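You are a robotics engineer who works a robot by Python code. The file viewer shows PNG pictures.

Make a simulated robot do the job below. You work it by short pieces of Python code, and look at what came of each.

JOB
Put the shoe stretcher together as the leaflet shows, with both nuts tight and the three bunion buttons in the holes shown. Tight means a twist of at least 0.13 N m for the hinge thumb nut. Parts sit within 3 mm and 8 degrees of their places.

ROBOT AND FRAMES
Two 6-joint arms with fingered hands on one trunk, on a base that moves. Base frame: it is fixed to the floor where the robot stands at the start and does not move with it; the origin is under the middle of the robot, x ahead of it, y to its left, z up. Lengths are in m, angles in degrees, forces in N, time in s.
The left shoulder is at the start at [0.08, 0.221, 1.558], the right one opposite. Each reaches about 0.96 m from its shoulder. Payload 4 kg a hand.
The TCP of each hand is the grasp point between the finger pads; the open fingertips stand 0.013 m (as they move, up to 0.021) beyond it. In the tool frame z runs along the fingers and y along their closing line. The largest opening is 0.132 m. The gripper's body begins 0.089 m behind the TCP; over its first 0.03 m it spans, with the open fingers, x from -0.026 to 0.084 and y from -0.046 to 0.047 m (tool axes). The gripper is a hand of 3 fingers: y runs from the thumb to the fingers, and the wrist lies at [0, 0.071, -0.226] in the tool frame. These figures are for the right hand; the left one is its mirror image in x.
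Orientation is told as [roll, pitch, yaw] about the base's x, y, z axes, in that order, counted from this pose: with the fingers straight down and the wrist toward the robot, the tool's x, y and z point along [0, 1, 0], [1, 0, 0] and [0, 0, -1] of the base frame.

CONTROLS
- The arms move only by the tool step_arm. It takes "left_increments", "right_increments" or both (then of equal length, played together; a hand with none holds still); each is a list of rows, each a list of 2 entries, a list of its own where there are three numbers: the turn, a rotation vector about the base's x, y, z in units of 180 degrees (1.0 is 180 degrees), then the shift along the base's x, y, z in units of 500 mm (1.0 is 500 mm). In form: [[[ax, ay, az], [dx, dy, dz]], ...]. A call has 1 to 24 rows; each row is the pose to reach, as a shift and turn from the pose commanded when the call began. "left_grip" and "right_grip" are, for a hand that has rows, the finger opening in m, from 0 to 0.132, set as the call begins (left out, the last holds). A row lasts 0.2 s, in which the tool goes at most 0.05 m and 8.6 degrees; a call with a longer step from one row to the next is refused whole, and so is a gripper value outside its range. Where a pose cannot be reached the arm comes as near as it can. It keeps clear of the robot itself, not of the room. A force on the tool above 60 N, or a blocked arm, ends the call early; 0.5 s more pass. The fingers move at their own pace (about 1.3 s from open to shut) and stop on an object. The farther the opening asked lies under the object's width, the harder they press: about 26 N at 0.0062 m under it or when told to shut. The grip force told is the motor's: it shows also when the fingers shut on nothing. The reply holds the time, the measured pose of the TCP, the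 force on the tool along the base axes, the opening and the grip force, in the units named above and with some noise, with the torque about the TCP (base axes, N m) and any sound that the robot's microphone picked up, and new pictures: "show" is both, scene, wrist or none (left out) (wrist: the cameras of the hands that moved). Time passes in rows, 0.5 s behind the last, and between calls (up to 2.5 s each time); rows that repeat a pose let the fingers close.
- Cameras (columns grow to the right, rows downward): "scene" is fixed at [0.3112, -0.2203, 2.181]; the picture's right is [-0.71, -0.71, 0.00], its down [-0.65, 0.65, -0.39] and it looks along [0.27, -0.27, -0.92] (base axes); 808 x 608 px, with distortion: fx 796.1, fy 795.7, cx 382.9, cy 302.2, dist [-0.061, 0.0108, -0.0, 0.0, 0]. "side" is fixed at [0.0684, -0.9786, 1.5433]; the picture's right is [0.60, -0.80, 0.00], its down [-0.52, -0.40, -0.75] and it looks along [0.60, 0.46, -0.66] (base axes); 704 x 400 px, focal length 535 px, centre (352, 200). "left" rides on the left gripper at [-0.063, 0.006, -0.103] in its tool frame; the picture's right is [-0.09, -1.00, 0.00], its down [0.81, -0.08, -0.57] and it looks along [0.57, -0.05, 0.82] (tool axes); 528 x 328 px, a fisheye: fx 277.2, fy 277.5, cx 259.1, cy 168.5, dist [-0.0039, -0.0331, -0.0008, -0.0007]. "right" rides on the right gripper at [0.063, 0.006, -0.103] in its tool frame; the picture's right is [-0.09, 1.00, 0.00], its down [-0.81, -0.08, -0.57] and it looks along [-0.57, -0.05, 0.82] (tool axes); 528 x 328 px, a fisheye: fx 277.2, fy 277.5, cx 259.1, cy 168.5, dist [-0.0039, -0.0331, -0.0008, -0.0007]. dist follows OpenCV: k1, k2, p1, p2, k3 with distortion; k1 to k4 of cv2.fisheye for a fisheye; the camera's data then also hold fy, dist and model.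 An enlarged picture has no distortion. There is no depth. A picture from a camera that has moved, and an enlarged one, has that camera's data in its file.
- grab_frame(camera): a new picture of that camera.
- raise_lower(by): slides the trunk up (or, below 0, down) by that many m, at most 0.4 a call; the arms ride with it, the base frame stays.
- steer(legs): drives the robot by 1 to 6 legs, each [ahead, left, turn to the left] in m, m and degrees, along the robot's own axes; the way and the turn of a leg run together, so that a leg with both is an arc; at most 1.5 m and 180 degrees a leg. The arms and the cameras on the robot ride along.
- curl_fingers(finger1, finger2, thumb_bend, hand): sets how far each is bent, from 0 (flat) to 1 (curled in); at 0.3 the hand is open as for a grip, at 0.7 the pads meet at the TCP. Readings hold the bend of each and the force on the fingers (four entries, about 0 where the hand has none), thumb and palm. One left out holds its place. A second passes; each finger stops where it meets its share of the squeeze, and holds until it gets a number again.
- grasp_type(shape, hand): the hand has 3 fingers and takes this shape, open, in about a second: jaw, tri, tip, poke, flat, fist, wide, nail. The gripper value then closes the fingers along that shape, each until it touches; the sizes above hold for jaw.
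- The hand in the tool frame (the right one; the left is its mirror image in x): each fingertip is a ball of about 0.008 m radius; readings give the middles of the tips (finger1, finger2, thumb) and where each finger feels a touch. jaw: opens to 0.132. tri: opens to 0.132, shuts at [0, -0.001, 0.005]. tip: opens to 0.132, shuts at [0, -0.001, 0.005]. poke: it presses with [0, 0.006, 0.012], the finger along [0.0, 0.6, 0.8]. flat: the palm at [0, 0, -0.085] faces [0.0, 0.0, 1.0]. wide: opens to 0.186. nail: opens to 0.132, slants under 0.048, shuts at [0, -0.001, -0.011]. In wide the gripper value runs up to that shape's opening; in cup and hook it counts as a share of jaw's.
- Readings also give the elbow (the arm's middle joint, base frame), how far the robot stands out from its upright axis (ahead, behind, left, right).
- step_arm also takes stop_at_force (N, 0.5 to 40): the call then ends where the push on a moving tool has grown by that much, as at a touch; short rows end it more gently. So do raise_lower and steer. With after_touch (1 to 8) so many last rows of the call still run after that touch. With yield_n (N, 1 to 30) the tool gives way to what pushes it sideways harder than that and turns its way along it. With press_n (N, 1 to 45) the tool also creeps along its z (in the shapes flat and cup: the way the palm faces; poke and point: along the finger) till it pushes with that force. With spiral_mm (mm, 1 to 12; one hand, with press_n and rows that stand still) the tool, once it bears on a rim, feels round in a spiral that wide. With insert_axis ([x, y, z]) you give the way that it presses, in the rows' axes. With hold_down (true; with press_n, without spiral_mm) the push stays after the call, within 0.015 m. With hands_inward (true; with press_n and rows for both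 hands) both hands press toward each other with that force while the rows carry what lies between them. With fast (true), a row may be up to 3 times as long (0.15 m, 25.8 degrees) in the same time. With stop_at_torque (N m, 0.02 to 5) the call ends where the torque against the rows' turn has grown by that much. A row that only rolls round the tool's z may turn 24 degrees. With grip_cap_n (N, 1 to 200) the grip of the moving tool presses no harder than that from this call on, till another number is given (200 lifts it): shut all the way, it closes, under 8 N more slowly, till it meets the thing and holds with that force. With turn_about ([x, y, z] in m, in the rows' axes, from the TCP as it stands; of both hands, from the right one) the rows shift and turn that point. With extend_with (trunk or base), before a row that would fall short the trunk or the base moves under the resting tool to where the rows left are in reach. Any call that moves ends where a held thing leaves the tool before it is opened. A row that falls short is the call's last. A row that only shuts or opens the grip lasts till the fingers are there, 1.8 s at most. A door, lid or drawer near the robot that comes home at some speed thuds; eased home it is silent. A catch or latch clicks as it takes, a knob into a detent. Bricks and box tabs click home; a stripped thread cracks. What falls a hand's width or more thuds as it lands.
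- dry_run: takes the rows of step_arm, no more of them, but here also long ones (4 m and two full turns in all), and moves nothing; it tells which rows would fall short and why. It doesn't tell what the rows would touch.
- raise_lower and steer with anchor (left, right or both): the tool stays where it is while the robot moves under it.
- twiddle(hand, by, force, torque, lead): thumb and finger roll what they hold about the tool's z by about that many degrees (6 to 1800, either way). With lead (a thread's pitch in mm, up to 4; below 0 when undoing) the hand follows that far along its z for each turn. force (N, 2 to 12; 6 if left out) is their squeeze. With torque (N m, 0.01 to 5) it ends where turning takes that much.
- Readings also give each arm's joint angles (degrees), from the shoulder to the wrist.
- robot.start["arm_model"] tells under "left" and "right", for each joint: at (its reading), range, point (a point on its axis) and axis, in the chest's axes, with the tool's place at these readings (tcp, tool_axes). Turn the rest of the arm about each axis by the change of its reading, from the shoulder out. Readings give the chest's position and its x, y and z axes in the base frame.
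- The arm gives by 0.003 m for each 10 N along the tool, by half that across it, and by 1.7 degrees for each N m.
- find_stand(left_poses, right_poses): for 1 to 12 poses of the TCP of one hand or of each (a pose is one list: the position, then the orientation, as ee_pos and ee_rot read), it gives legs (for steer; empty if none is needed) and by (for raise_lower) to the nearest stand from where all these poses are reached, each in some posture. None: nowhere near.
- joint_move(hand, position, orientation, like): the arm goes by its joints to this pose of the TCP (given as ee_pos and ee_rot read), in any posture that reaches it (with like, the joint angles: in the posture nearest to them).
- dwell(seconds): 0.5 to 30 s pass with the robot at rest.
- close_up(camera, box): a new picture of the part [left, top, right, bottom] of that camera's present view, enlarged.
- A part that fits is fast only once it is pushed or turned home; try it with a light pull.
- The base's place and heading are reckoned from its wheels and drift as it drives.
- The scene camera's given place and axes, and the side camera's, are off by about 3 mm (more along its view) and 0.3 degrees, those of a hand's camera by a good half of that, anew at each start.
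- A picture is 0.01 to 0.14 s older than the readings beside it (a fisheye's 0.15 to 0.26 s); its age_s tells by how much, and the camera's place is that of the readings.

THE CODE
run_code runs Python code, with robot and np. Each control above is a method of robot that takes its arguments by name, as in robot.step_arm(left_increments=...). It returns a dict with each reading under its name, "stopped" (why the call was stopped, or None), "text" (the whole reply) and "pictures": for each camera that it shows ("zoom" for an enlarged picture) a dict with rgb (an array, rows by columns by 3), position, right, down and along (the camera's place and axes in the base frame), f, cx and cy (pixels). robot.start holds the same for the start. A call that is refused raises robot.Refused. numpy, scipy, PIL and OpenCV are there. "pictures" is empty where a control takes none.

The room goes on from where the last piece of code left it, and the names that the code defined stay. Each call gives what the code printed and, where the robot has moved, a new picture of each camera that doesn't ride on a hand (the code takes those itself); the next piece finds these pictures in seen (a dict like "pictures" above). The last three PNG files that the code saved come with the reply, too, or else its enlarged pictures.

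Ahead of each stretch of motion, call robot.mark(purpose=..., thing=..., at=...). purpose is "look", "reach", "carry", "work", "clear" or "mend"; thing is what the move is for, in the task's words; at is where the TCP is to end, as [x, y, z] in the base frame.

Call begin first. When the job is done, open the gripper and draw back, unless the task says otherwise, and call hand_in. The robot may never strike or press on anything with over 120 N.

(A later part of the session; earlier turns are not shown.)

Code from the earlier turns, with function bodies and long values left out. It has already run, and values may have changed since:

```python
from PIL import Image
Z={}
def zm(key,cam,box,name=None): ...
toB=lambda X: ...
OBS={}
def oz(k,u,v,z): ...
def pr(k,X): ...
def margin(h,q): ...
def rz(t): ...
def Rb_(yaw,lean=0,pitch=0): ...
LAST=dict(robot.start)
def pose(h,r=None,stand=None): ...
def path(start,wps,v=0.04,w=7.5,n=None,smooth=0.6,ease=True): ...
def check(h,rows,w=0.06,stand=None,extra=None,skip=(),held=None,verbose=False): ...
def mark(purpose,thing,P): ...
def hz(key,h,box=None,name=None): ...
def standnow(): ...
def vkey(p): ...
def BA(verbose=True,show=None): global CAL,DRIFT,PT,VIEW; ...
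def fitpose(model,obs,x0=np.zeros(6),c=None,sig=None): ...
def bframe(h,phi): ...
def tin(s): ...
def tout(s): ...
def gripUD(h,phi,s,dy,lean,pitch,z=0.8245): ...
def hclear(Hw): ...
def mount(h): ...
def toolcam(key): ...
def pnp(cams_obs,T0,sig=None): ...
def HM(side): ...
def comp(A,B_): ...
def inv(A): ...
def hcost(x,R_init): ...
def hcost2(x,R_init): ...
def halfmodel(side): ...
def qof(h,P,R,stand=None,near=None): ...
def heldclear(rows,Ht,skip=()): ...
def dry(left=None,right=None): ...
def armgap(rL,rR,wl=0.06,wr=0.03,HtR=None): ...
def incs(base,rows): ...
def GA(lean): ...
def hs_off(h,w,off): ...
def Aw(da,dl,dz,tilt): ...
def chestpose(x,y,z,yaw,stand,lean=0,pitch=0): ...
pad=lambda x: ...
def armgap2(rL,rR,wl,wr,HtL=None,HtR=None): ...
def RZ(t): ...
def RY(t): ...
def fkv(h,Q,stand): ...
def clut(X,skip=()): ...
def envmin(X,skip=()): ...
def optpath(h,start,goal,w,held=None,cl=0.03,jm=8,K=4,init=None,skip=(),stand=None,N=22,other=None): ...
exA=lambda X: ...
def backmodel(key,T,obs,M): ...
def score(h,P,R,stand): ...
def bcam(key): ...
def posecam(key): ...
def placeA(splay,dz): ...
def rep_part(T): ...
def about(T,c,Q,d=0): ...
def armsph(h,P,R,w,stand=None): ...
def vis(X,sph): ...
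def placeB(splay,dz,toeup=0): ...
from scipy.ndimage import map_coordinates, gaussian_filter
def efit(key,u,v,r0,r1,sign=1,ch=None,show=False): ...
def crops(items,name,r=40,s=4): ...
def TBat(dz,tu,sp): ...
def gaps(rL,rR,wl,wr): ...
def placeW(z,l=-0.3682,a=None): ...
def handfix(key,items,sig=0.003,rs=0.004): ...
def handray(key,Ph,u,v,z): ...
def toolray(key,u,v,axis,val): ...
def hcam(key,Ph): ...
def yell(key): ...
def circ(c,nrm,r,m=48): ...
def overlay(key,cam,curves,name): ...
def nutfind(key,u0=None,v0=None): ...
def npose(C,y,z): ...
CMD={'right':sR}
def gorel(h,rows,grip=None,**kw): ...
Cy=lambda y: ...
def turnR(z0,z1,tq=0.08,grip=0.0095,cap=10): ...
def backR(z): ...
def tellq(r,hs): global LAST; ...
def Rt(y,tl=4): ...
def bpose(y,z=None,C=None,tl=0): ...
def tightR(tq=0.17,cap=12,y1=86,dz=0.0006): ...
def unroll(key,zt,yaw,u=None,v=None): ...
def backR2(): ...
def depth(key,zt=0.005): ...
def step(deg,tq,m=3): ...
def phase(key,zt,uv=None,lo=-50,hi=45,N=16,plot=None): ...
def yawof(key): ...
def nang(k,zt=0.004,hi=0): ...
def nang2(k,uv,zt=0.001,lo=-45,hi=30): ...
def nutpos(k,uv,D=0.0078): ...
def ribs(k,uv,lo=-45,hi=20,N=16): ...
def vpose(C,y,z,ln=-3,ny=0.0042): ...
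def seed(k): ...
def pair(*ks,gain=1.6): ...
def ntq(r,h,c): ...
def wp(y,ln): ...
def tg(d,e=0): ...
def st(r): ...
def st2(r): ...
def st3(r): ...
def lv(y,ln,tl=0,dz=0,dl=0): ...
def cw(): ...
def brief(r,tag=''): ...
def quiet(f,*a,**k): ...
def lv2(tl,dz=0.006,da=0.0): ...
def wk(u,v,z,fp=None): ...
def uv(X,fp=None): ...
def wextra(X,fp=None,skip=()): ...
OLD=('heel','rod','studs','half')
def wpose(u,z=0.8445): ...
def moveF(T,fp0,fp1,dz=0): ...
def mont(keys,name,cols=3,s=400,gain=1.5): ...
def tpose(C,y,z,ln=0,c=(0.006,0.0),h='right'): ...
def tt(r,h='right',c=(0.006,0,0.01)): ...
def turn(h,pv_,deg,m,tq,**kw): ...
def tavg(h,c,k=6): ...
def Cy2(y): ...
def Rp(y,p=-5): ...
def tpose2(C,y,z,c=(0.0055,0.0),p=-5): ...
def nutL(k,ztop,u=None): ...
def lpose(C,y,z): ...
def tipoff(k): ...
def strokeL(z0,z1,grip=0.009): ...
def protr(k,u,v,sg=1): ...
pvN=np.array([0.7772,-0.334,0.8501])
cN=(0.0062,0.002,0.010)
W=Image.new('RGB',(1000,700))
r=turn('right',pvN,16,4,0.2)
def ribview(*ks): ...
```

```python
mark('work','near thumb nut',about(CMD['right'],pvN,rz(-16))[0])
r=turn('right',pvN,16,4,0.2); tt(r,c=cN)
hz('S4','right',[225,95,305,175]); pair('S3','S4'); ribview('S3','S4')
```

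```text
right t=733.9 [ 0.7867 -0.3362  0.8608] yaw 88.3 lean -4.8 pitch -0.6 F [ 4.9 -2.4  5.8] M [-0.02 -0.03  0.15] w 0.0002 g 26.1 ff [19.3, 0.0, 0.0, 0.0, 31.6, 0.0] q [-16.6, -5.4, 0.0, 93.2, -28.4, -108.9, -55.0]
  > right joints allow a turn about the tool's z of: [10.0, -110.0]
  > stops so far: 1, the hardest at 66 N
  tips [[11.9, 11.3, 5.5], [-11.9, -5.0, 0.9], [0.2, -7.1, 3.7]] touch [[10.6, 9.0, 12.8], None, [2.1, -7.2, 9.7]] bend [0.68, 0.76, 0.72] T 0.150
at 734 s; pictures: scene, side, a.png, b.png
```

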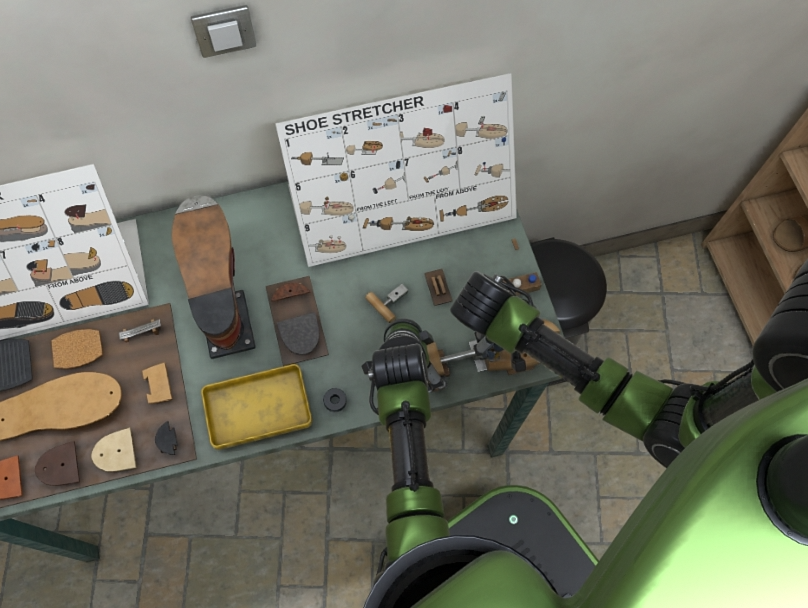

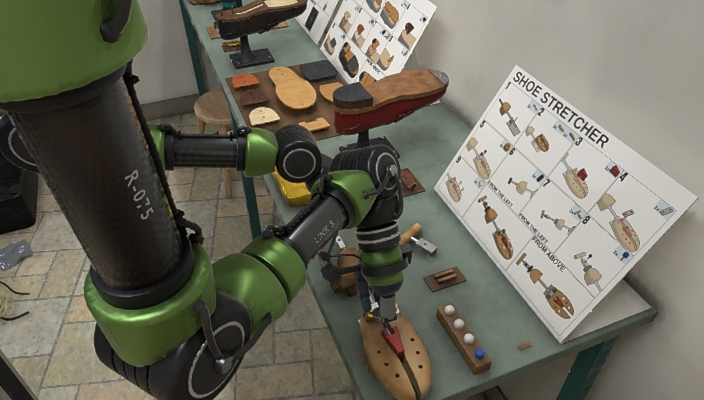

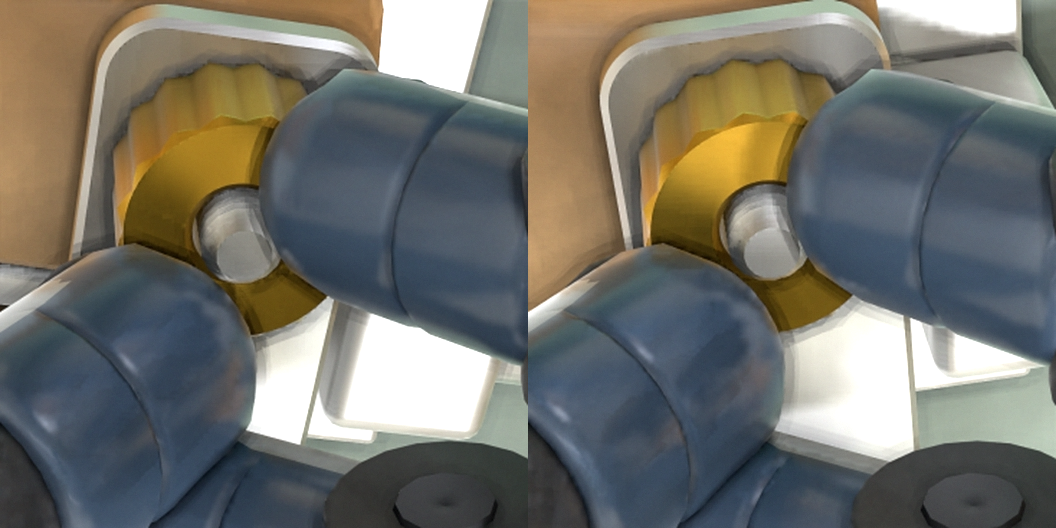

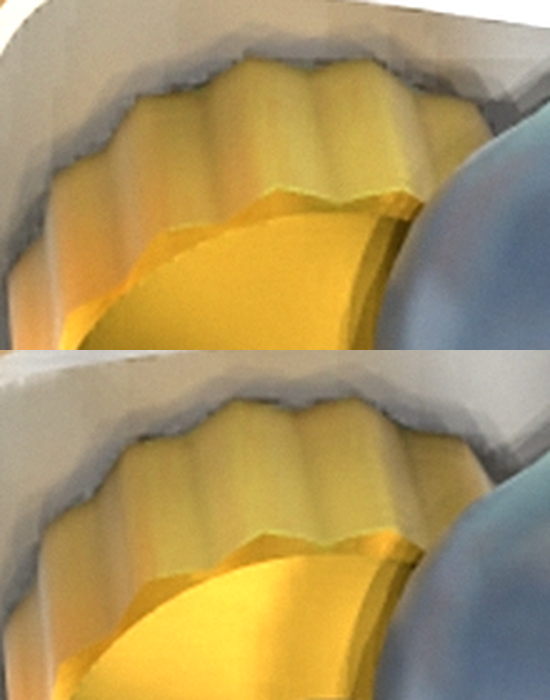

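```python
b=CMD['right']; rows=[]
for i in range(4):
    T=about(b,pvN,rz(-13*(i+1)/4)); rows.append((T[0]+T[1][:,0]*0.0008*min(1,(i+1)/2),T[1]))
dry(right=rows)
mark('work','near thumb nut',rows[-1][0])
r=gorel('right',rows+[rows[-1]]*2,stop_at_torque=0.15); tt(r,c=cN)
hz('S5','right',[225,95,305,175]); pair('S4','S5'); ribview('S4','S5')
```

```text
every row is in reach
right t=735.4 [ 0.7859 -0.3387  0.8615] yaw 75.4 lean -4.8 pitch -1.4 F [ 7.4 -4.8  5.2] M [-0.06 -0.09  0.2 ] w 0.0002 g 25.9 ff [19.7, 0.1, 0.1, 0.0, 34.2, 0.0] q [-15.0, -4.4, 0.0, 92.1, -23.7, -113.9, -44.1]
  > right joints allow a turn about the tool's z of: [0.0, -120.0]
  > stops so far: 1, the hardest at 66 N
  tips [[11.9, 11.3, 5.5], [-11.9, -5.0, 0.9], [0.2, -7.1, 3.7]] touch [[9.7, 8.4, 13.0], None, [1.8, -6.3, 10.1]] bend [0.68, 0.76, 0.72] T 0.207
at 735 s; pictures: scene, side, a.png, b.png
```

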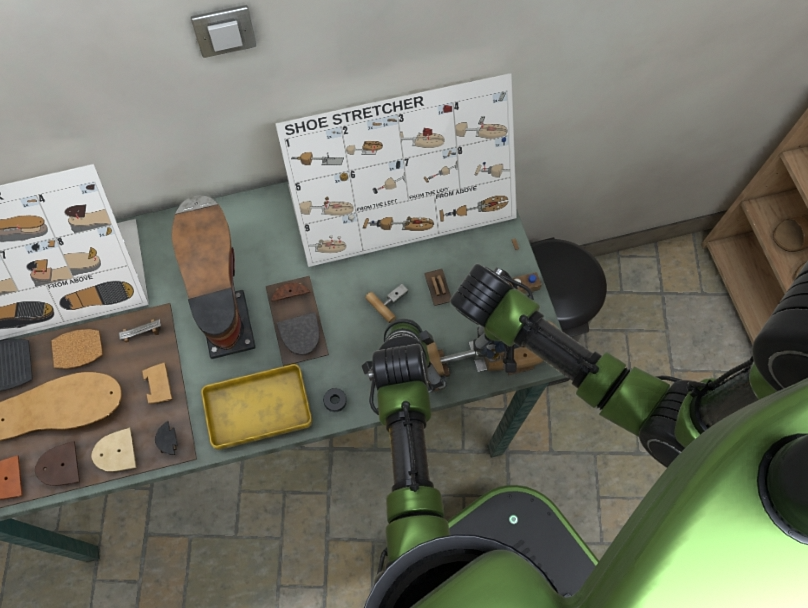

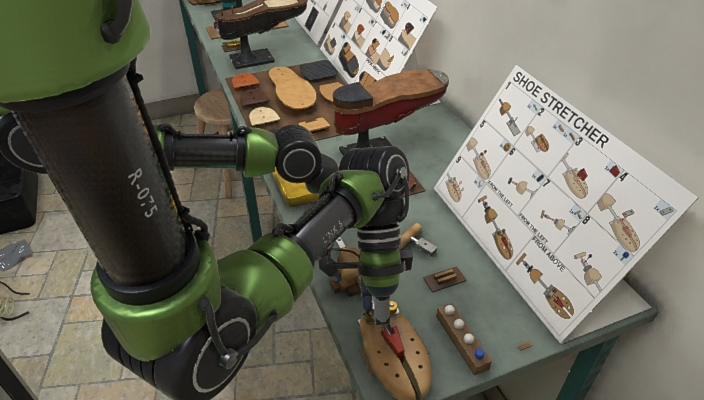

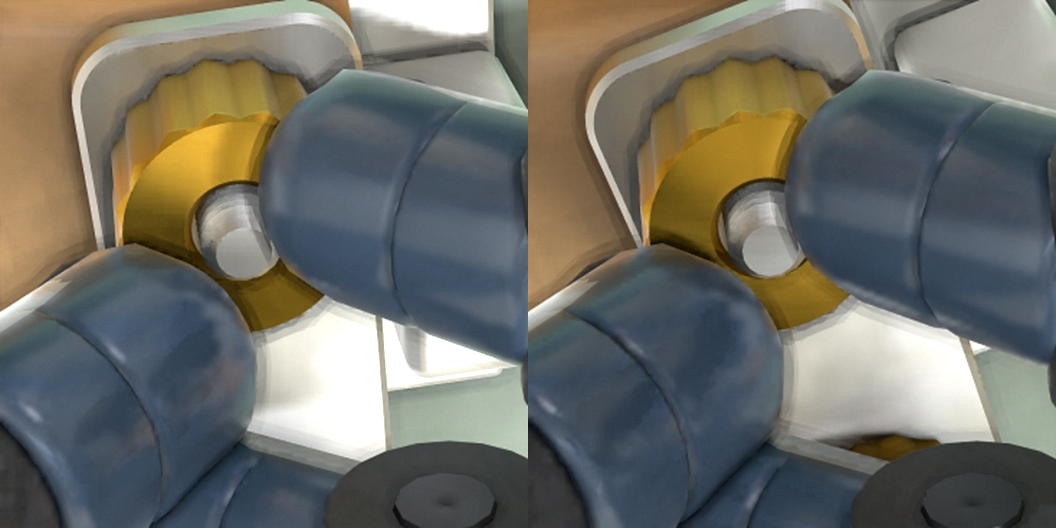

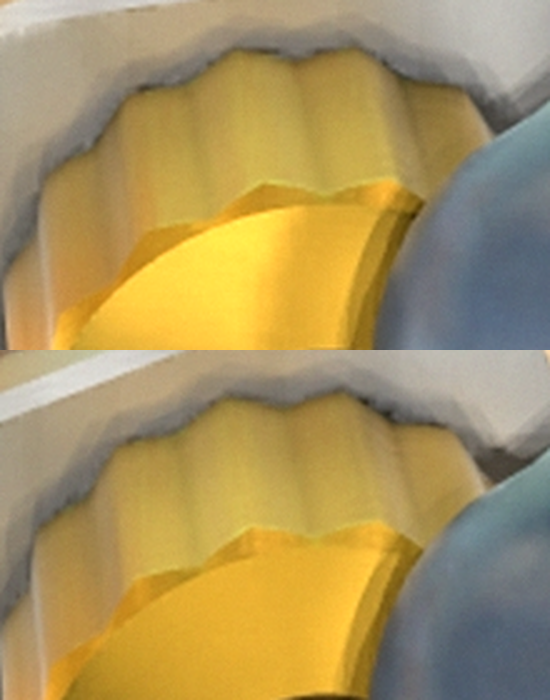

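```python
tavg('right',cN,4)
print(pose('right')[0],CMD['right'][0]); print(pose('left')[0],CMD['left'][0],toB(LAST['left_force']).round(1))
Image.fromarray(Z['lfF']['rgb']).save('a.png')
print([k for k in Z if k.startswith('lf')])
```

```text
T [0.198 0.159 0.155 0.186] mean 0.174 F [ 7.7 -5.6  6.7] [19.7, 0.0, 0.1, 0.1, 34.1, 0.1]
[ 0.7859 -0.3387  0.8615] [ 0.7818 -0.3372  0.8586]
[ 0.7977 -0.2187  0.8347] [ 0.7977 -0.2201  0.836 ] [-1.   3.6 -0.2]
['lf3', 'lfF']
at 737 s; pictures: scene, side, a.png
```

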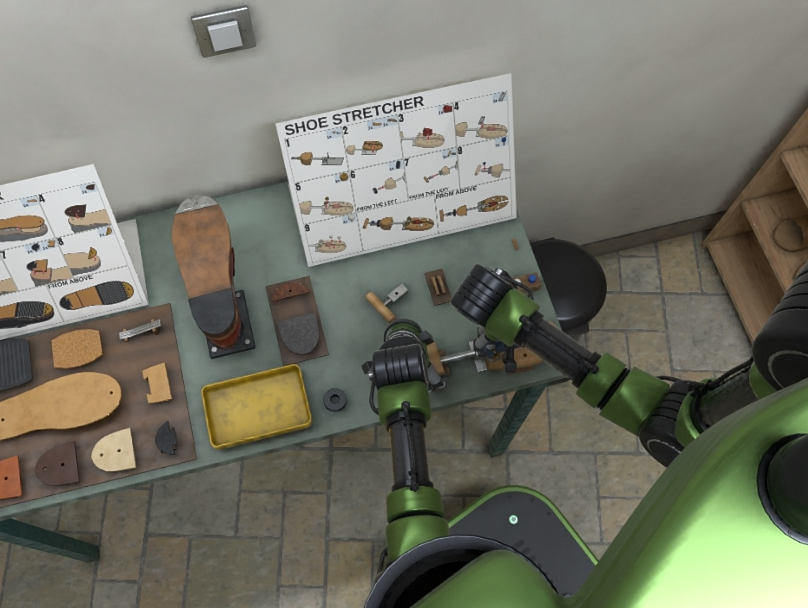

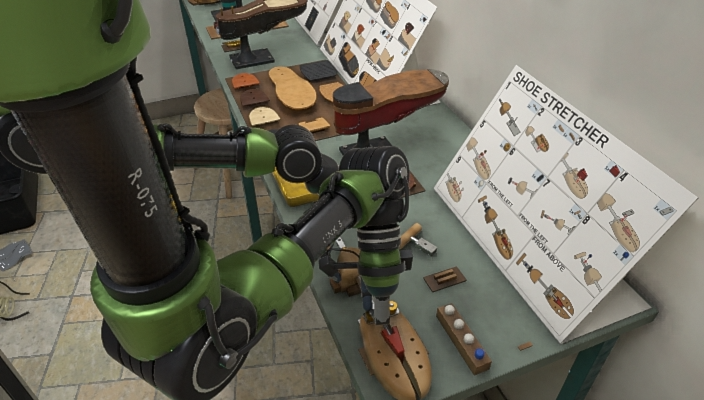

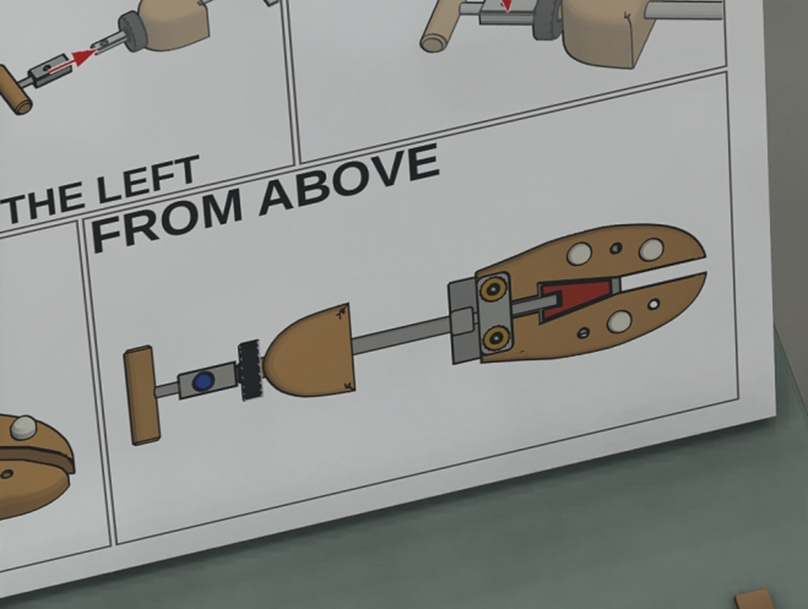

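```python
zm('lf6','scene',[350,150,430,210],'a.png'); zm('lf7','scene',[405,138,520,200],'b.png'); zm('rg1','scene',[310,380,362,419],'c.png')
print(OBS)
```

```text
{'pl_hf': [('s_fr', 221, 279), ('d_fr', 335, 68)], 'pl_hn': [('s_fr', 294, 502), ('d_fr', 185, 120), ('r23b', 271, 329)], 'pl_tf': [('s_fr', 657, 171), ('d_fr', 478, 320)], 'pl_tn': [('s_fr', 733, 392), ('d_fr', 316, 379)], 'studF': [('s_fr', 373, 216), ('d_fr', 347, 43), ('r0_a', 62, 453)], 'studN': [('s_fr', 420, 357), ('d_fr', 250, 76), ('r0_a', 16, 443), ('r23b', 236.5, 316.5)], 'pad1': [('s_fr', 591, 103), ('d_fr', 520, 274)], 'pad2': [('s_fr', 722, 484), ('d_fr', 246, 377)], 'nut1': [('s_mid', 104, 177), ('d_mid', 311, 58), ('r23c', 223, 404)], 'w_tR': [('s_mid', 274, 469), ('d_mid', 114, 97)], 'w_tL': [('s_mid', 227, 481), ('d_mid', 102, 80)], 'w_bR': [('s_mid', 259, 272), ('d_mid', 243, 79)], 'w_bL': [('s_mid', 142, 300), ('d_mid', 211, 32)], 'h_hole': [('s_mid', 651, 247), ('d_mid', 340, 297), ('r0_a', 315, 350.5), ('l23a', 363, 154.5)], 'h_c1': [('s_mid', 697, 166), ('d_mid', 408, 317)], 'h_c2': [('s_mid', 749, 221), ('d_mid', 376, 346)], 'h_c3': [('s_mid', 625, 315), ('d_mid', 286, 290)], 'h_c4': [('s_mid', 573, 262), ('d_mid', 317, 262)], 'A3': [('s_halfA', 382, 409), ('d_half', 352, 295), ('s_A', 435, 419), ('r19a', 244.5, 178)], 'A2': [('s_halfA', 385, 334), ('d_half', 397, 291), ('s_A', 437, 339), ('r19a', 235.5, 270.5)], 'screw': [('s_halfB', 375, 61), ('d_shoe', 457, 76)], 'shoeR': [('s_halfB', 535, 69), ('d_shoe', 468, 103), ('l23c', 247, 493)], 'shoeL': [('s_halfB', 227, 138), ('d_shoe', 418, 57), ('r2a', 230.5, 139), ('r3a', 474, 238), ('l23c', 354, 440)], 'ring': [('s_ring', 301.5, 364.5), ('d_ring', 217, 137), ('r0_a', 228.5, 141), ('l23b', 275.5, 325.5)], 'shank': [('s_ring', 657, 191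), ('d_ring', 361, 278), ('r0_b', 198.5, 169.5)], 'mat': [('s_ring', 261, 68), ('d_ring', 450, 112), ('r0_a', 348, 181)], 'linkF': [('s_link', 323.5, 197), ('d_link', 351, 70), ('r0_b', 437.5, 466.5), ('l23a', 256.5, 288)], 'linkN': [('s_link', 371, 348), ('d_link', 272, 96), ('r0_b', 344.5, 445.5), ('l23a', 184, 255.5)], 'nut2': [('s_rack', 436, 293), ('d_rack', 380, 230), ('r23a', 293.5, 286)], 'rack1': [('s_rack', 146, 432), ('d_rack', 194, 39), ('r23a', 462, 450)], 'rack2': [('s_rack', 180, 530), ('d_rack', 123, 64)], 'rack3': [('s_rack', 608, 322), ('d_rack', 385, 321), ('r23a', 258, 163)], 'rack4': [('s_rack', 643, 420), ('d_rack', 309, 349), ('r23a', 321, 119)], 'b1': [('s_rack', 223.5, 460), ('d_rack', 181.5, 73), ('r23a', 464.5, 412)], 'b2': [('s_rack', 340, 432), ('d_rack', 227, 140.5), ('r23a', 420, 346.5)], 'b3': [('s_rack', 456, 403.5), ('d_rack', 274.5, 212), ('r23a', 369.5, 272.5)], 'pin': [('s_rack', 575, 364), ('d_rack', 326, 275), ('r23a', 307, 192)], 'Bh': [('s_halfB', 119, 327), ('r2a', 241, 257.5), ('r3a', 231, 303.5), ('r4a', 264.5, 461.5)], 'Bc': [('s_halfB', 74, 297), ('r2a', 219, 281), ('r3a', 204, 329), ('r4a', 210, 502)], 'Bn': [('d_B', 332, 81), ('r2a', 199, 184), ('r3a', 193.5, 231), ('r4a', 201, 349)], 'm2a': [('s2', 356, 78), ('r2a', 482, 255), ('r2b', 22, 223.5), ('r0_c', 366, 512), ('r3a', 444, 280), ('l23c', 231, 224)], 'm2b': [('s2', 444, 603), ('r2b', 434, 222), ('r0_c', 168, 381)], 'lf2b': [('s_gap', 282, 224), ('r2a', 119, 336), ('r3a', 75, 384)], 'lf2f': [('s_gap', 322, 498), ('r2a', 471, 333), ('l23c', 282, 194)], 'hl': [('s2', 179.5, 576.5), ('r2b', 318, 386), ('r0_c', 407.5, 194.5)], 'lf2t': [('s_gap', 144, 45), ('r2', 54.5, 242.5)], 'blk1': [('s2', 336, 279), ('r2b', 191, 265)], 'blk2': [('s2', 361, 401), ('r2b', 292, 261)], 'B1':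 [('r3a', 247.5, 148), ('d_B', 316, 123), ('r4a', 326.5, 183.5)], 'B2': [('r3a', 237.5, 67.5), ('d_B', 341, 146), ('r4a', 329, 16)], 'Bnb': [('r4a', 180, 281), ('r3a', 191, 216.5)], 'Bni': [('r4a', 249, 348), ('r3a', 216, 232), ('d_B', 317, 86)], 'Ah': [('s_A', 324, 85), ('r19a', 310, 461.5)], 'A1': [('s_A', 421, 261), ('r19a', 247.5, 340.5)], 'Ac': [('s_A', 270, 65), ('r19a', 345, 473.5)], 'An': [('s_A', 307, 187), ('r19a', 338, 403)], 'A23h': [('s23', 180.5, 302), ('r23c', 310.5, 461.5)], 'A23a': [('s23', 489, 264), ('r23c', 249, 344)], 'A23b': [('d23', 345, 185), ('r23c', 237.5, 275)], 'A23c': [('d23', 339, 233), ('r23c', 246.5, 184)], 'A28b': [('d28', 491, 274), ('l28', 450, 204), ('s28', 635.5, 33)], 'A28c': [('d28', 509, 321), ('l28', 427, 260.5), ('s28', 754.5, 21)], 'B28a': [('s28', 683, 299), ('d28', 321.5, 200), ('l28', 250, 201.5)], 'B28b': [('d28', 341, 245), ('l28', 248, 292)], 'B28c': [('d28', 372.5, 288.5), ('l28', 262.5, 362.5)], 'B28n': [('s28', 514, 190), ('l28', 385, 80)], 'B23a': [('s23B', 484, 247), ('l23d', 249.5, 204)], 'B23n': [('s23B', 322, 286), ('l23d', 385, 81)]}
at 737 s; pictures: a.png, b.png, c.png
```

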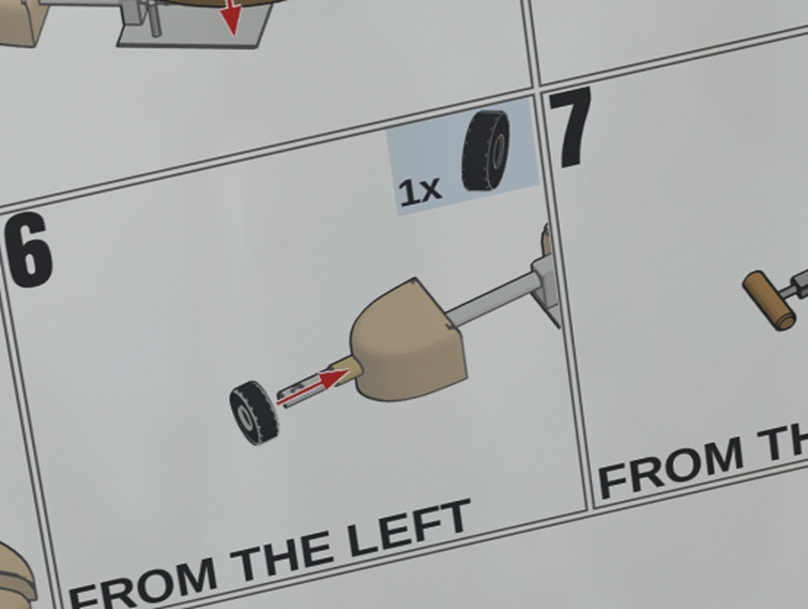

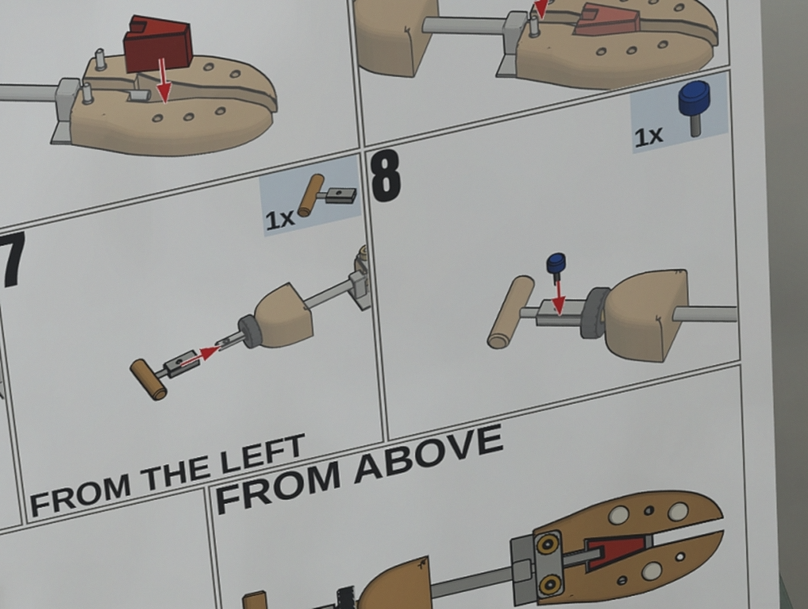

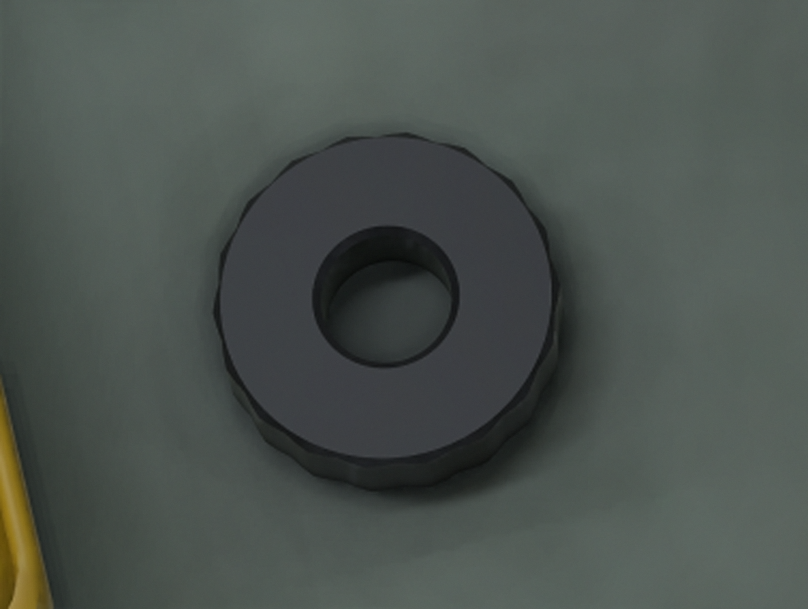

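```python
zm('lf5','scene',[285,170,365,230],'a.png'); zm('lf9','scene',[298,212,378,272],'b.png'); zm('lfE','scene',[355,198,445,258],'c.png')
```

```text
at 737 s; pictures: a.png, b.png, c.png
```

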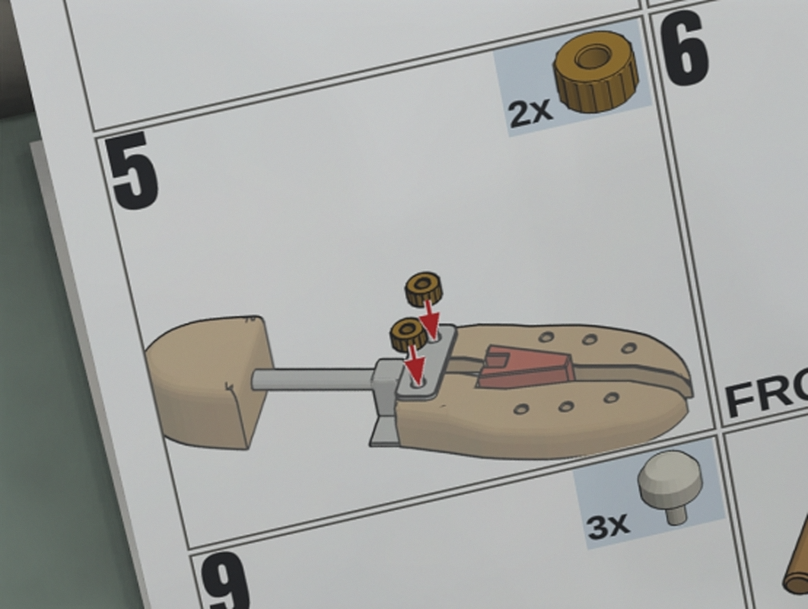

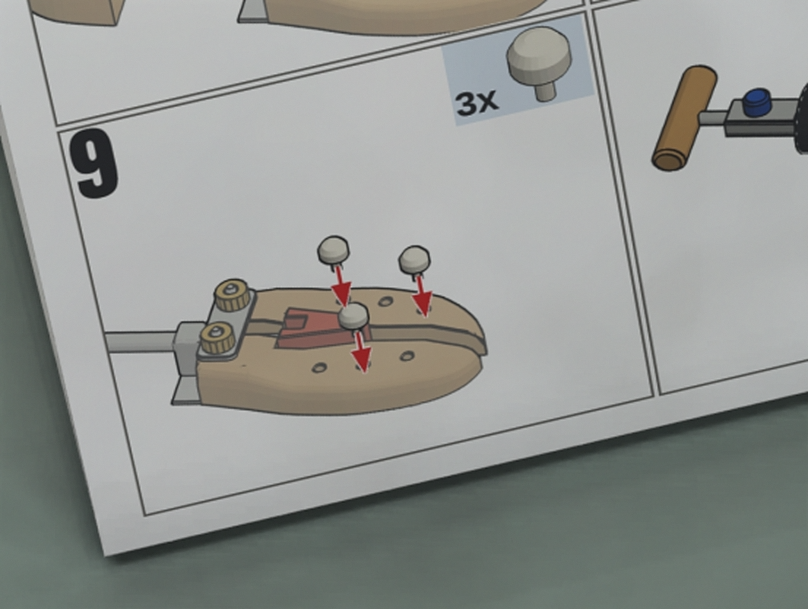

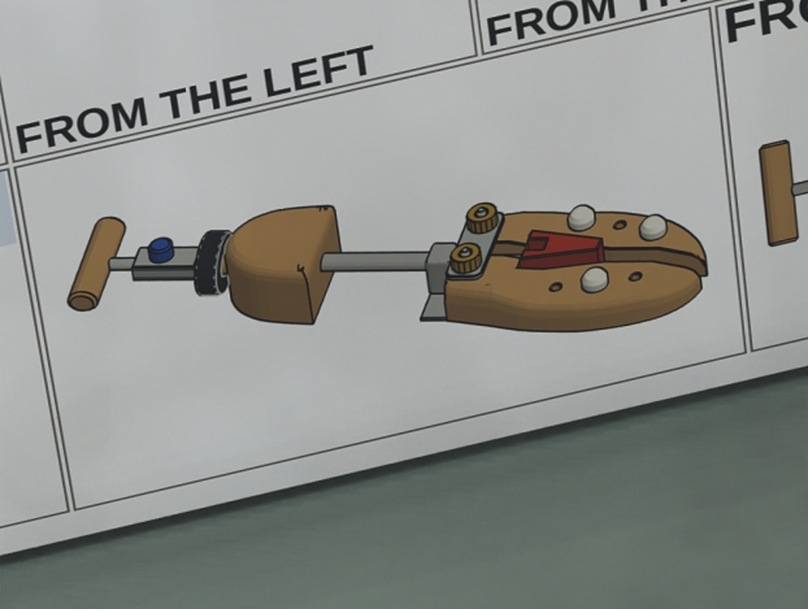

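```python
def circ(key,uv,r0,r1,z,sign=-1,ch=None,arc=(0,360)):
    im=Z[key]['rgb'].astype(float); g=im.sum(2) if ch is None else im@np.array(ch,float); g=gaussian_filter(g,1.2); pts=[]
    for t in np.radians(np.arange(arc[0],arc[1],4)):
        rr=np.arange(r0,r1,0.25); x=uv[0]+rr*np.cos(t); y=uv[1]+rr*np.sin(t); d=np.gradient(map_coordinates(g,[y,x],order=1,mode='nearest'))*sign; i=d.argmax(); pts.append(oz(key,x[i],y[i],z)[:2])
    pts=np.array(pts); w=np.ones(len(pts))
    for it in range(6):
        s=np.linalg.lstsq(np.c_[2*pts,np.ones(len(pts))]*w[:,None],(pts**2).sum(1)*w,rcond=None)[0]; c=s[:2]; R_=np.sqrt(s[2]+c@c); res=np.hypot(*(pts-c).T)-R_; w=1/np.maximum(1,np.abs(res)/0.00015)
    print(key,'centre',c.round(4),'D %.2f mm'%(2000*R_),'res %.2f'%(1000*np.median(np.abs(res)))); return c,R_
circ('rg1',(386,297),150,172,0.8129); circ('rg1',(386,297),62,82,0.8129,sign=1); circ('rg1',(386,297),160,185,0.8125,sign=1,arc=(170,350))
print(pr('rg1',[0.782,-0.044,0.8129]))
print(toB(np.array([0.0684,-0.9786,1.5433])),toB(np.array([0.3112,-0.2203,2.181])))
```

```text
rg1 centre [ 0.7815 -0.0442] D 39.92 mm res 0.02
rg1 centre [ 0.7815 -0.0442] D 17.75 mm res 0.01
rg1 centre [ 0.7815 -0.0442] D 41.17 mm res 0.13
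[[382.5524 293.069 ]]
[ 0.5556 -0.8085  1.5433] [ 0.3799 -0.0319  2.181 ]
at 737 s; pictures: none, as the robot has not moved
```

```python
CS=toB(np.array([0.0684,-0.9786,1.5433])); CC=toB(np.array([0.3112,-0.2203,2.181]))
def los(h,P,R,w,X,C):
    A=armsph(h,np.array(P,float),R,w,standnow()); X=np.array(X,float); d=(C-X)/np.linalg.norm(C-X); t=np.clip((A[:,:3]-X)@d,0,None)
    return float((np.linalg.norm(A[:,:3]-X-t[:,None]*d,axis=1)-A[:,3]).min())
print(standnow())
for P in [(0.9085,-0.46,0.90),(0.9085,-0.47,0.93)]:
  for y,le,pi in [(180,0,0),(165,0,0),(150,0,0),(125,0,0),(90,0,0),(180,0,10),(150,0,10),(150,-15,10),(125,-10,3),(125,-15,15)]:
    R=Rb_(y,le,pi); q=qof('right',P,R)
    print(P,y,le,pi,q.round(),'m %.0f'%margin('right',q),[round(los('right',P,R,0.03,X,CS),3) for X in [(0.8,-0.14,0.826),(0.8,-0.18,0.826),(0.7815,-0.044,0.81),(0.95,-0.2,0.81)]])
```

```text
(0.35703643370441884, -0.31812965162905177, 20.837953507545702, 1.521466321385104)
(0.9085, -0.46, 0.9) 180 0 0 [  15.   -8.  101.   -5.  -53. -172.] m -0 [0.003, -0.013, 0.029, -0.02]
(0.9085, -0.46, 0.9) 165 0 0 [  12.   -7.  100.  -18.  -57. -151.] m 21 [-0.005, -0.021, 0.023, -0.018]
(0.9085, -0.46, 0.9) 150 0 0 [   9.   -5.   99.  -28.  -64. -132.] m 40 [-0.011, -0.027, 0.016, -0.011]
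(0.9085, -0.46, 0.9) 125 0 0 [   6.   -2.   95.  -38.  -79. -108.] m 36 [-0.023, -0.029, 0.007, 0.001]
(0.9085, -0.46, 0.9) 90 0 0 [   6.    5.   87.  -39. -101.  -80.] m 14 [-0.038, -0.038, -0.005, 0.007]
(0.9085, -0.46, 0.9) 180 0 10 [  15.   -2.   96.   -3.  -65. -174.] m -2 [-0.007, -0.023, 0.018, -0.024]
(0.9085, -0.46, 0.9) 150 0 10 [  10.    0.   94.  -24.  -73. -138.] m 34 [-0.017, -0.032, 0.006, -0.012]
(0.9085, -0.46, 0.9) 150 -15 10 [  19.   -1.   95.   -6.  -70. -146.] m 26 [0.0, -0.012, 0.023, -0.02]
(0.9085, -0.46, 0.9) 125 -10 3 [  13.   -1.   95.  -26.  -78. -114.] m 37 [-0.013, -0.029, 0.013, -0.019]
(0.9085, -0.46, 0.9) 125 -15 15 [  16.    6.   88.  -18.  -86. -124.] m 29 [-0.014, -0.029, 0.008, -0.029]
(0.9085, -0.47, 0.93) 180 0 0 [  16.   -8.  106.   -3.  -58. -175.] m -3 [-0.004, -0.02, 0.022, -0.024]
(0.9085, -0.47, 0.93) 165 0 0 [  13.   -7.  105.  -16.  -61. -154.] m 18 [-0.011, -0.028, 0.016, -0.014]
(0.9085, -0.47, 0.93) 150 0 0 [  11.   -6.  104.  -27.  -68. -136.] m 36 [-0.016, -0.026, 0.009, -0.005]
(0.9085, -0.47, 0.93) 125 0 0 [   8.   -2.  100.  -37.  -82. -112.] m 33 [-0.029, -0.029, 0.002, 0.008]
(0.9085, -0.47, 0.93) 90 0 0 [   7.    4.   93.  -40. -104.  -84.] m 11 [-0.041, -0.036, -0.008, 0.009]
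(0.9085, -0.47, 0.93) 180 0 10 [  17.   -2.  101.   -2.  -70. -176.] m -4 [-0.012, -0.028, 0.013, -0.024]
(0.9085, -0.47, 0.93) 150 0 10 [  12.    0.   99.  -23.  -77. -142.] m 30 [-0.02, -0.03, 0.001, -0.006]
(0.9085, -0.47, 0.93) 150 -15 10 [  21.   -1.  100.   -5.  -75. -148.] m 24 [-0.004, -0.015, 0.018, -0.021]
(0.9085, -0.47, 0.93) 125 -10 3 [  14.   -1.  101.  -25.  -82. -118.] m 33 [-0.018, -0.034, 0.008, -0.015]
(0.9085, -0.47, 0.93) 125 -15 15 [  18.    6.   93.  -17.  -90. -126.] m 25 [-0.016, -0.03, 0.006, -0.021]
at 737 s; pictures: none, as the robot has not moved
```

```python
for P in [(0.9085,-0.52,0.89),(0.9085,-0.55,0.89),(0.9,-0.58,0.90)]:
  for y,le,pi in [(160,0,0),(150,0,0),(150,-10,0),(135,-10,0)]:
    R=Rb_(y,le,pi); q=qof('right',P,R)
    print(P,y,le,pi,q.round(),'m %.0f'%margin('right',q),[round(los('right',P,R,0.03,X,CS),3) for X in [(0.8,-0.14,0.826),(0.8,-0.18,0.826),(0.7815,-0.044,0.81),(0.95,-0.2,0.81),(0.9085,-0.455,0.83)]])
for y in (90,120,135,150,165,180):
    print(y,[qof('right',P,Rb_(y)).round() for P in [(0.8,-0.148,0.86),(0.82,-0.42,0.85),(0.9085,-0.455,0.84)]])
```

```text
(0.9085, -0.52, 0.89) 160 0 0 [  21.   -7.   99.  -16.  -54. -155.] m 17 [0.021, 0.005, 0.042, -0.004, -0.005]
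(0.9085, -0.52, 0.89) 150 0 0 [  19.   -6.   98.  -23.  -58. -142.] m 30 [0.015, 0.001, 0.038, -0.011, -0.007]
(0.9085, -0.52, 0.89) 150 -10 0 [  26.   -6.   98.   -9.  -57. -149.] m 23 [0.025, 0.012, 0.046, 0.011, -0.004]
(0.9085, -0.52, 0.89) 135 -10 0 [  23.   -5.   97.  -19.  -64. -131.] m 41 [0.017, 0.003, 0.039, 0.004, -0.0]
(0.9085, -0.55, 0.89) 160 0 0 [  26.   -7.   99.  -12.  -53. -161.] m 11 [0.028, 0.016, 0.049, 0.013, 0.006]
(0.9085, -0.55, 0.89) 150 0 0 [  24.   -6.   98.  -20.  -56. -147.] m 25 [0.023, 0.011, 0.045, 0.007, 0.006]
(0.9085, -0.55, 0.89) 150 -10 0 [  31.   -6.   98.   -6.  -56. -155.] m 17 [0.033, 0.02, 0.051, 0.027, 0.011]
(0.9085, -0.55, 0.89) 135 -10 0 [  28.   -4.   97.  -17.  -63. -136.] m 36 [0.026, 0.012, 0.045, 0.017, 0.013]
(0.9, -0.58, 0.9) 160 0 0 [  31.   -8.  101.   -7.  -54. -168.] m 4 [0.034, 0.023, 0.054, 0.026, 0.013]
(0.9, -0.58, 0.9) 150 0 0 [  29.   -7.  100.  -16.  -56. -154.] m 18 [0.03, 0.019, 0.051, 0.019, 0.022]
(0.9, -0.58, 0.9) 150 -10 0 [  36.   -6.  100.   -2.  -58. -161.] m 11 [0.039, 0.027, 0.056, 0.037, 0.003]
(0.9, -0.58, 0.9) 135 -10 0 [  33.   -5.   99.  -14.  -63. -142.] m 30 [0.033, 0.019, 0.05, 0.027, 0.014]
90 [array([ -34.,   23.,   55.,  -23., -111.,  -37.]), array([  -4.,   -5.,   90.,  -36., -102.,  -67.]), array([  5.,   7.,  75., -38., -93., -73.])]
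120 [array([ -37.,   18.,   64.,  -35., -100.,  -63.]), array([ -5., -10.,  95., -40., -83., -89.]), array([  5.,   1.,  82., -40., -75., -96.])]
135 [array([-38.,  14.,  68., -39., -93., -75.]), array([  -5.,  -13.,   97.,  -39.,  -73., -101.]), array([   6.,   -2.,   85.,  -38.,  -65., -110.])]
150 [array([-38.,  11.,  72., -40., -84., -87.]), array([  -3.,  -15.,   99.,  -36.,  -63., -115.]), array([   8.,   -4.,   87.,  -32.,  -56., -126.])]
165 [array([-38.,   8.,  76., -40., -75., -99.]), array([  -0.,  -17.,  101.,  -28.,  -53., -133.]), array([  11.,   -6.,   89.,  -22.,  -48., -146.])]
180 [array([ -37.,    5.,   80.,  -36.,  -66., -113.]), array([   3.,  -19.,  102.,  -16.,  -46., -155.]), array([  14.,   -6.,   89.,   -7.,  -43., -170.])]
at 737 s; pictures: none, as the robot has not moved
```

```python
b=CMD['right']; P1=b[0]+np.array([0.003,-0.002,0.0035]); R1=rz(0.3)@b[1]
WR2=(np.array([0.905,-0.555,0.895]),Rb_(145,-5))
rows=[(P1,R1),(P1+[0,0,0.002],R1),(P1+[0,0,0.008],R1)]
rows+=path(rows[-1],[(P1+[0,-0.003,0.035],R1),(np.array([0.84,-0.44,0.915]),Rb_(110,-5)),WR2],v=0.035,w=7.5)
check('right',rows[3:],0.03,extra=wextra,skip=OLD); dry(right=rows)
print(gaps([CMD['left']],rows,0.05,0.03))
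```

```text
right 12 rows; margin -2, min elbow 96, max dq 11, clearance (0.018, 'w_nutF', 22, 0) end q [  27.   -6.   99.  -16.  -59. -146.]
right hand would fall short: row 4 (row 4: joint 5 at its end (1 is at the shoulder); short by 0.016 m and 1.0 degrees; another posture of the arm reaches the last pose; with extend_with the robot looks for a place from which the rows are in reach)
[0.061 0.06  0.057 0.056 0.067 0.087 0.108 0.129 0.15  0.174 0.199 0.226 0.253 0.274 0.279]
at 737 s; pictures: scene, side
```

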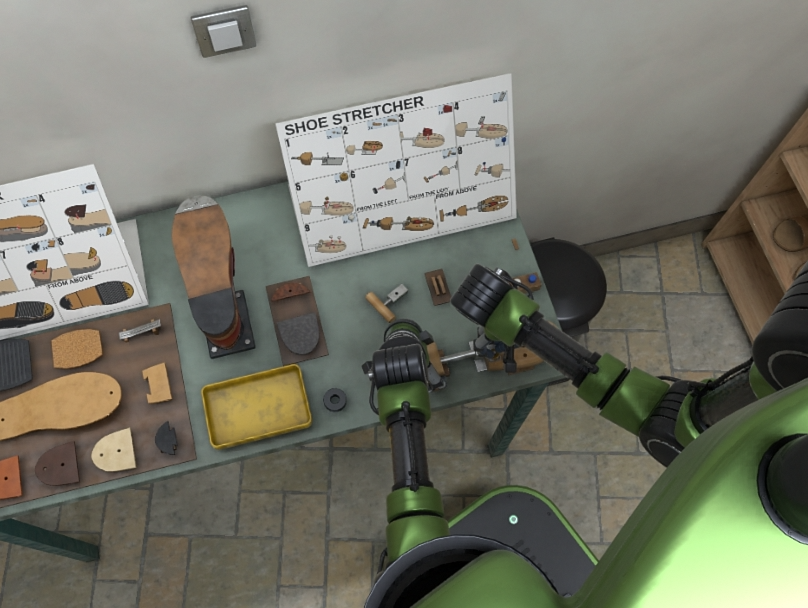

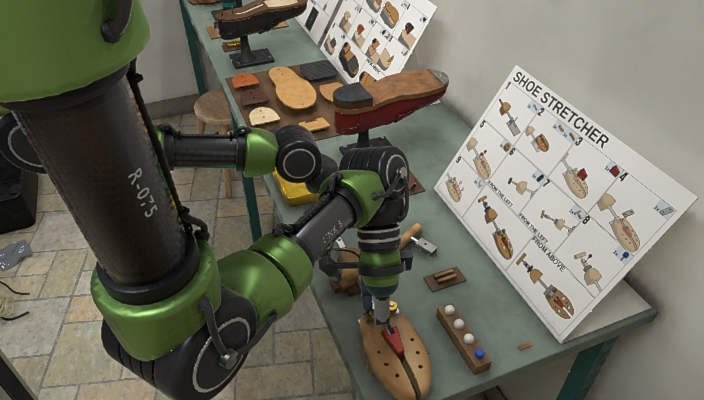

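```python
rows=[(P1,R1),(P1+[0,0,0.002],R1),(P1+[0,0,0.009],rz(1)@R1)]
rows+=path(rows[-1],[(P1+[0,-0.003,0.035],rz(9)@R1),(np.array([0.84,-0.44,0.915]),Rb_(112,-5)),WR2],v=0.035,w=7.5)
check('right',rows[3:],0.03,extra=wextra,skip=OLD)
if dry(right=rows):
    mark('clear','near thumb nut',WR2[0]); r=gorel('right',rows,0.03,stop_at_force=None) if False else gorel('right',rows,0.03)
    zm('w1','scene',[420,305,570,400],'a.png'); zm('w2','side',[350,280,450,400],'b.png'); hz('w3','right',None,'c.png')
```

```text
right 11 rows; margin -0, min elbow 96, max dq 11, clearance (0.0176, 'w_nutF', 22, 0) end q [  27.   -6.   99.  -16.  -59. -146.]
every row is in reach
right t=740.7 [ 0.9058 -0.5561  0.8956] yaw 145.0 lean -4.9 pitch 0.3 F [-0.2  1.1 -0.8] M [-0.02 -0.   -0.02] w 0.0304 g 0.0 ff [0.0, 0.0, 0.1, 0.1, 0.0, 0.0] q [27.7, -6.6, 0.0, 99.7, -16.0, -59.2, -146.4]
  > right joints allow a turn about the tool's z of: [90.0, -10.0]
  > stops so far: 1, the hardest at 66 N
at 741 s; pictures: scene, side, a.png, b.png, c.png
```

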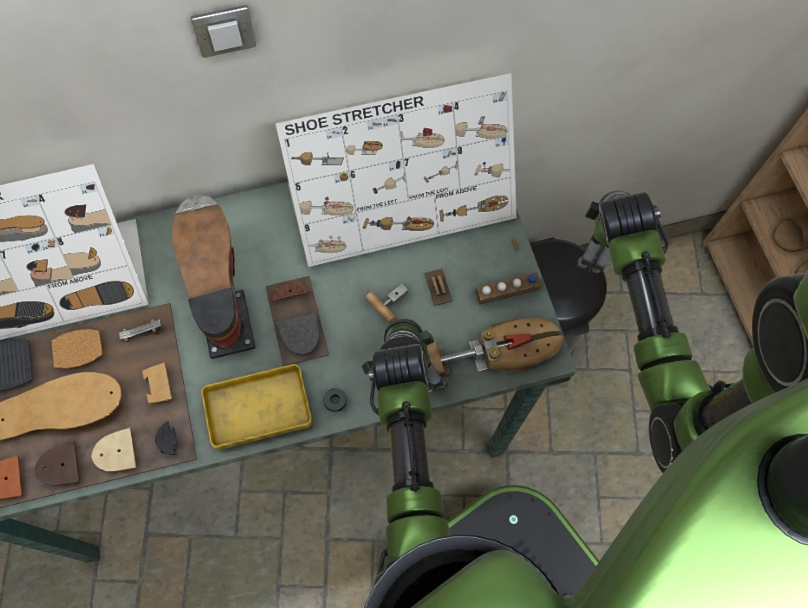

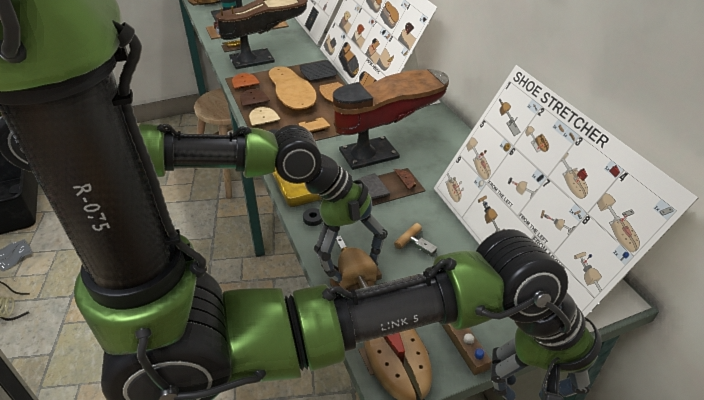

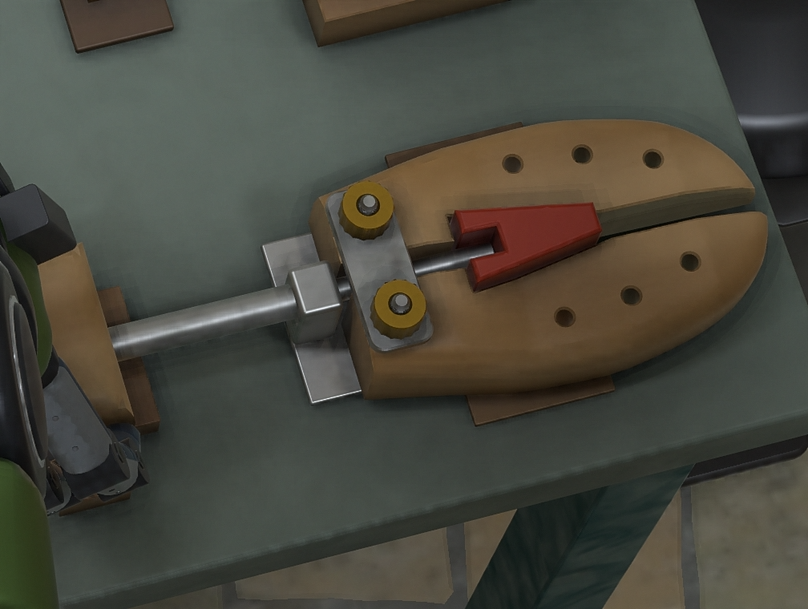

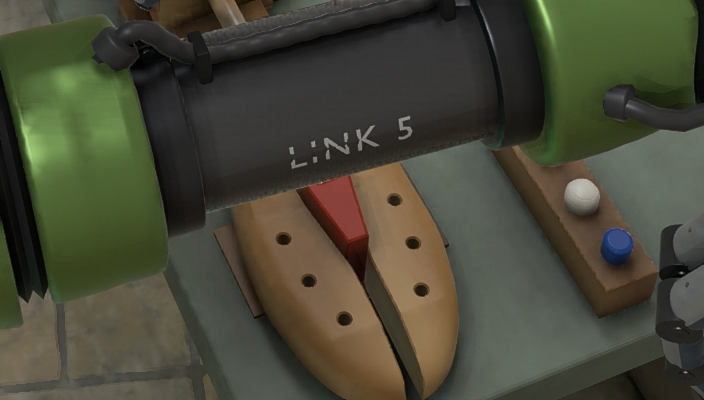

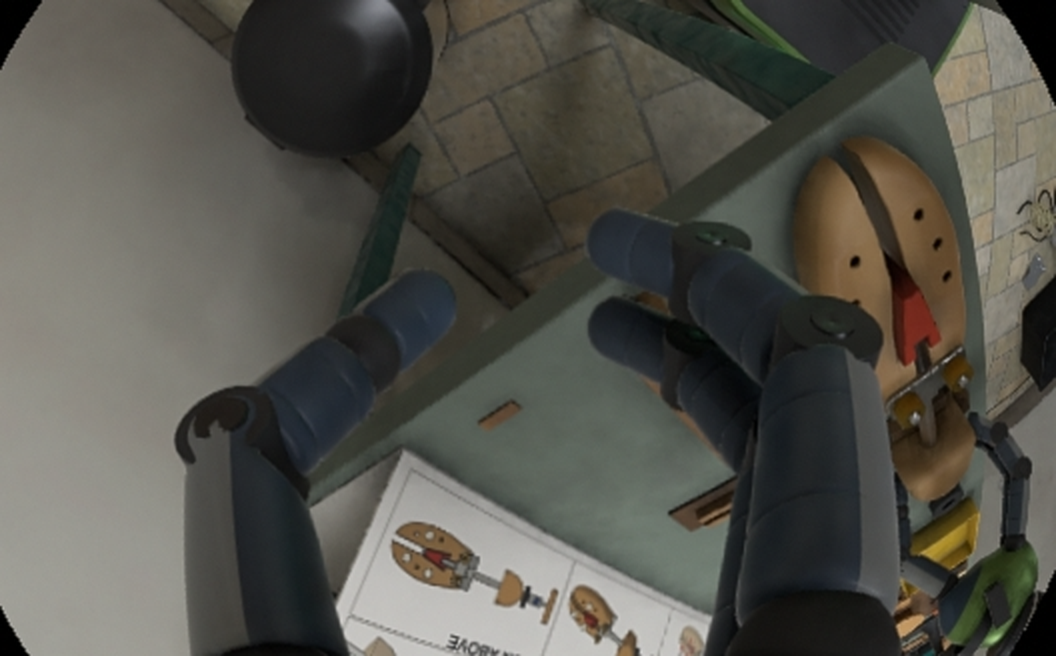

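```python
zm('rg2','side',[292,205,335,229],'a.png'); zm('sh1','side',[322,228,372,256],'b.png'); hz('sh2','left',None,'c.png')
```

```text
at 741 s; pictures: a.png, b.png, c.png
```

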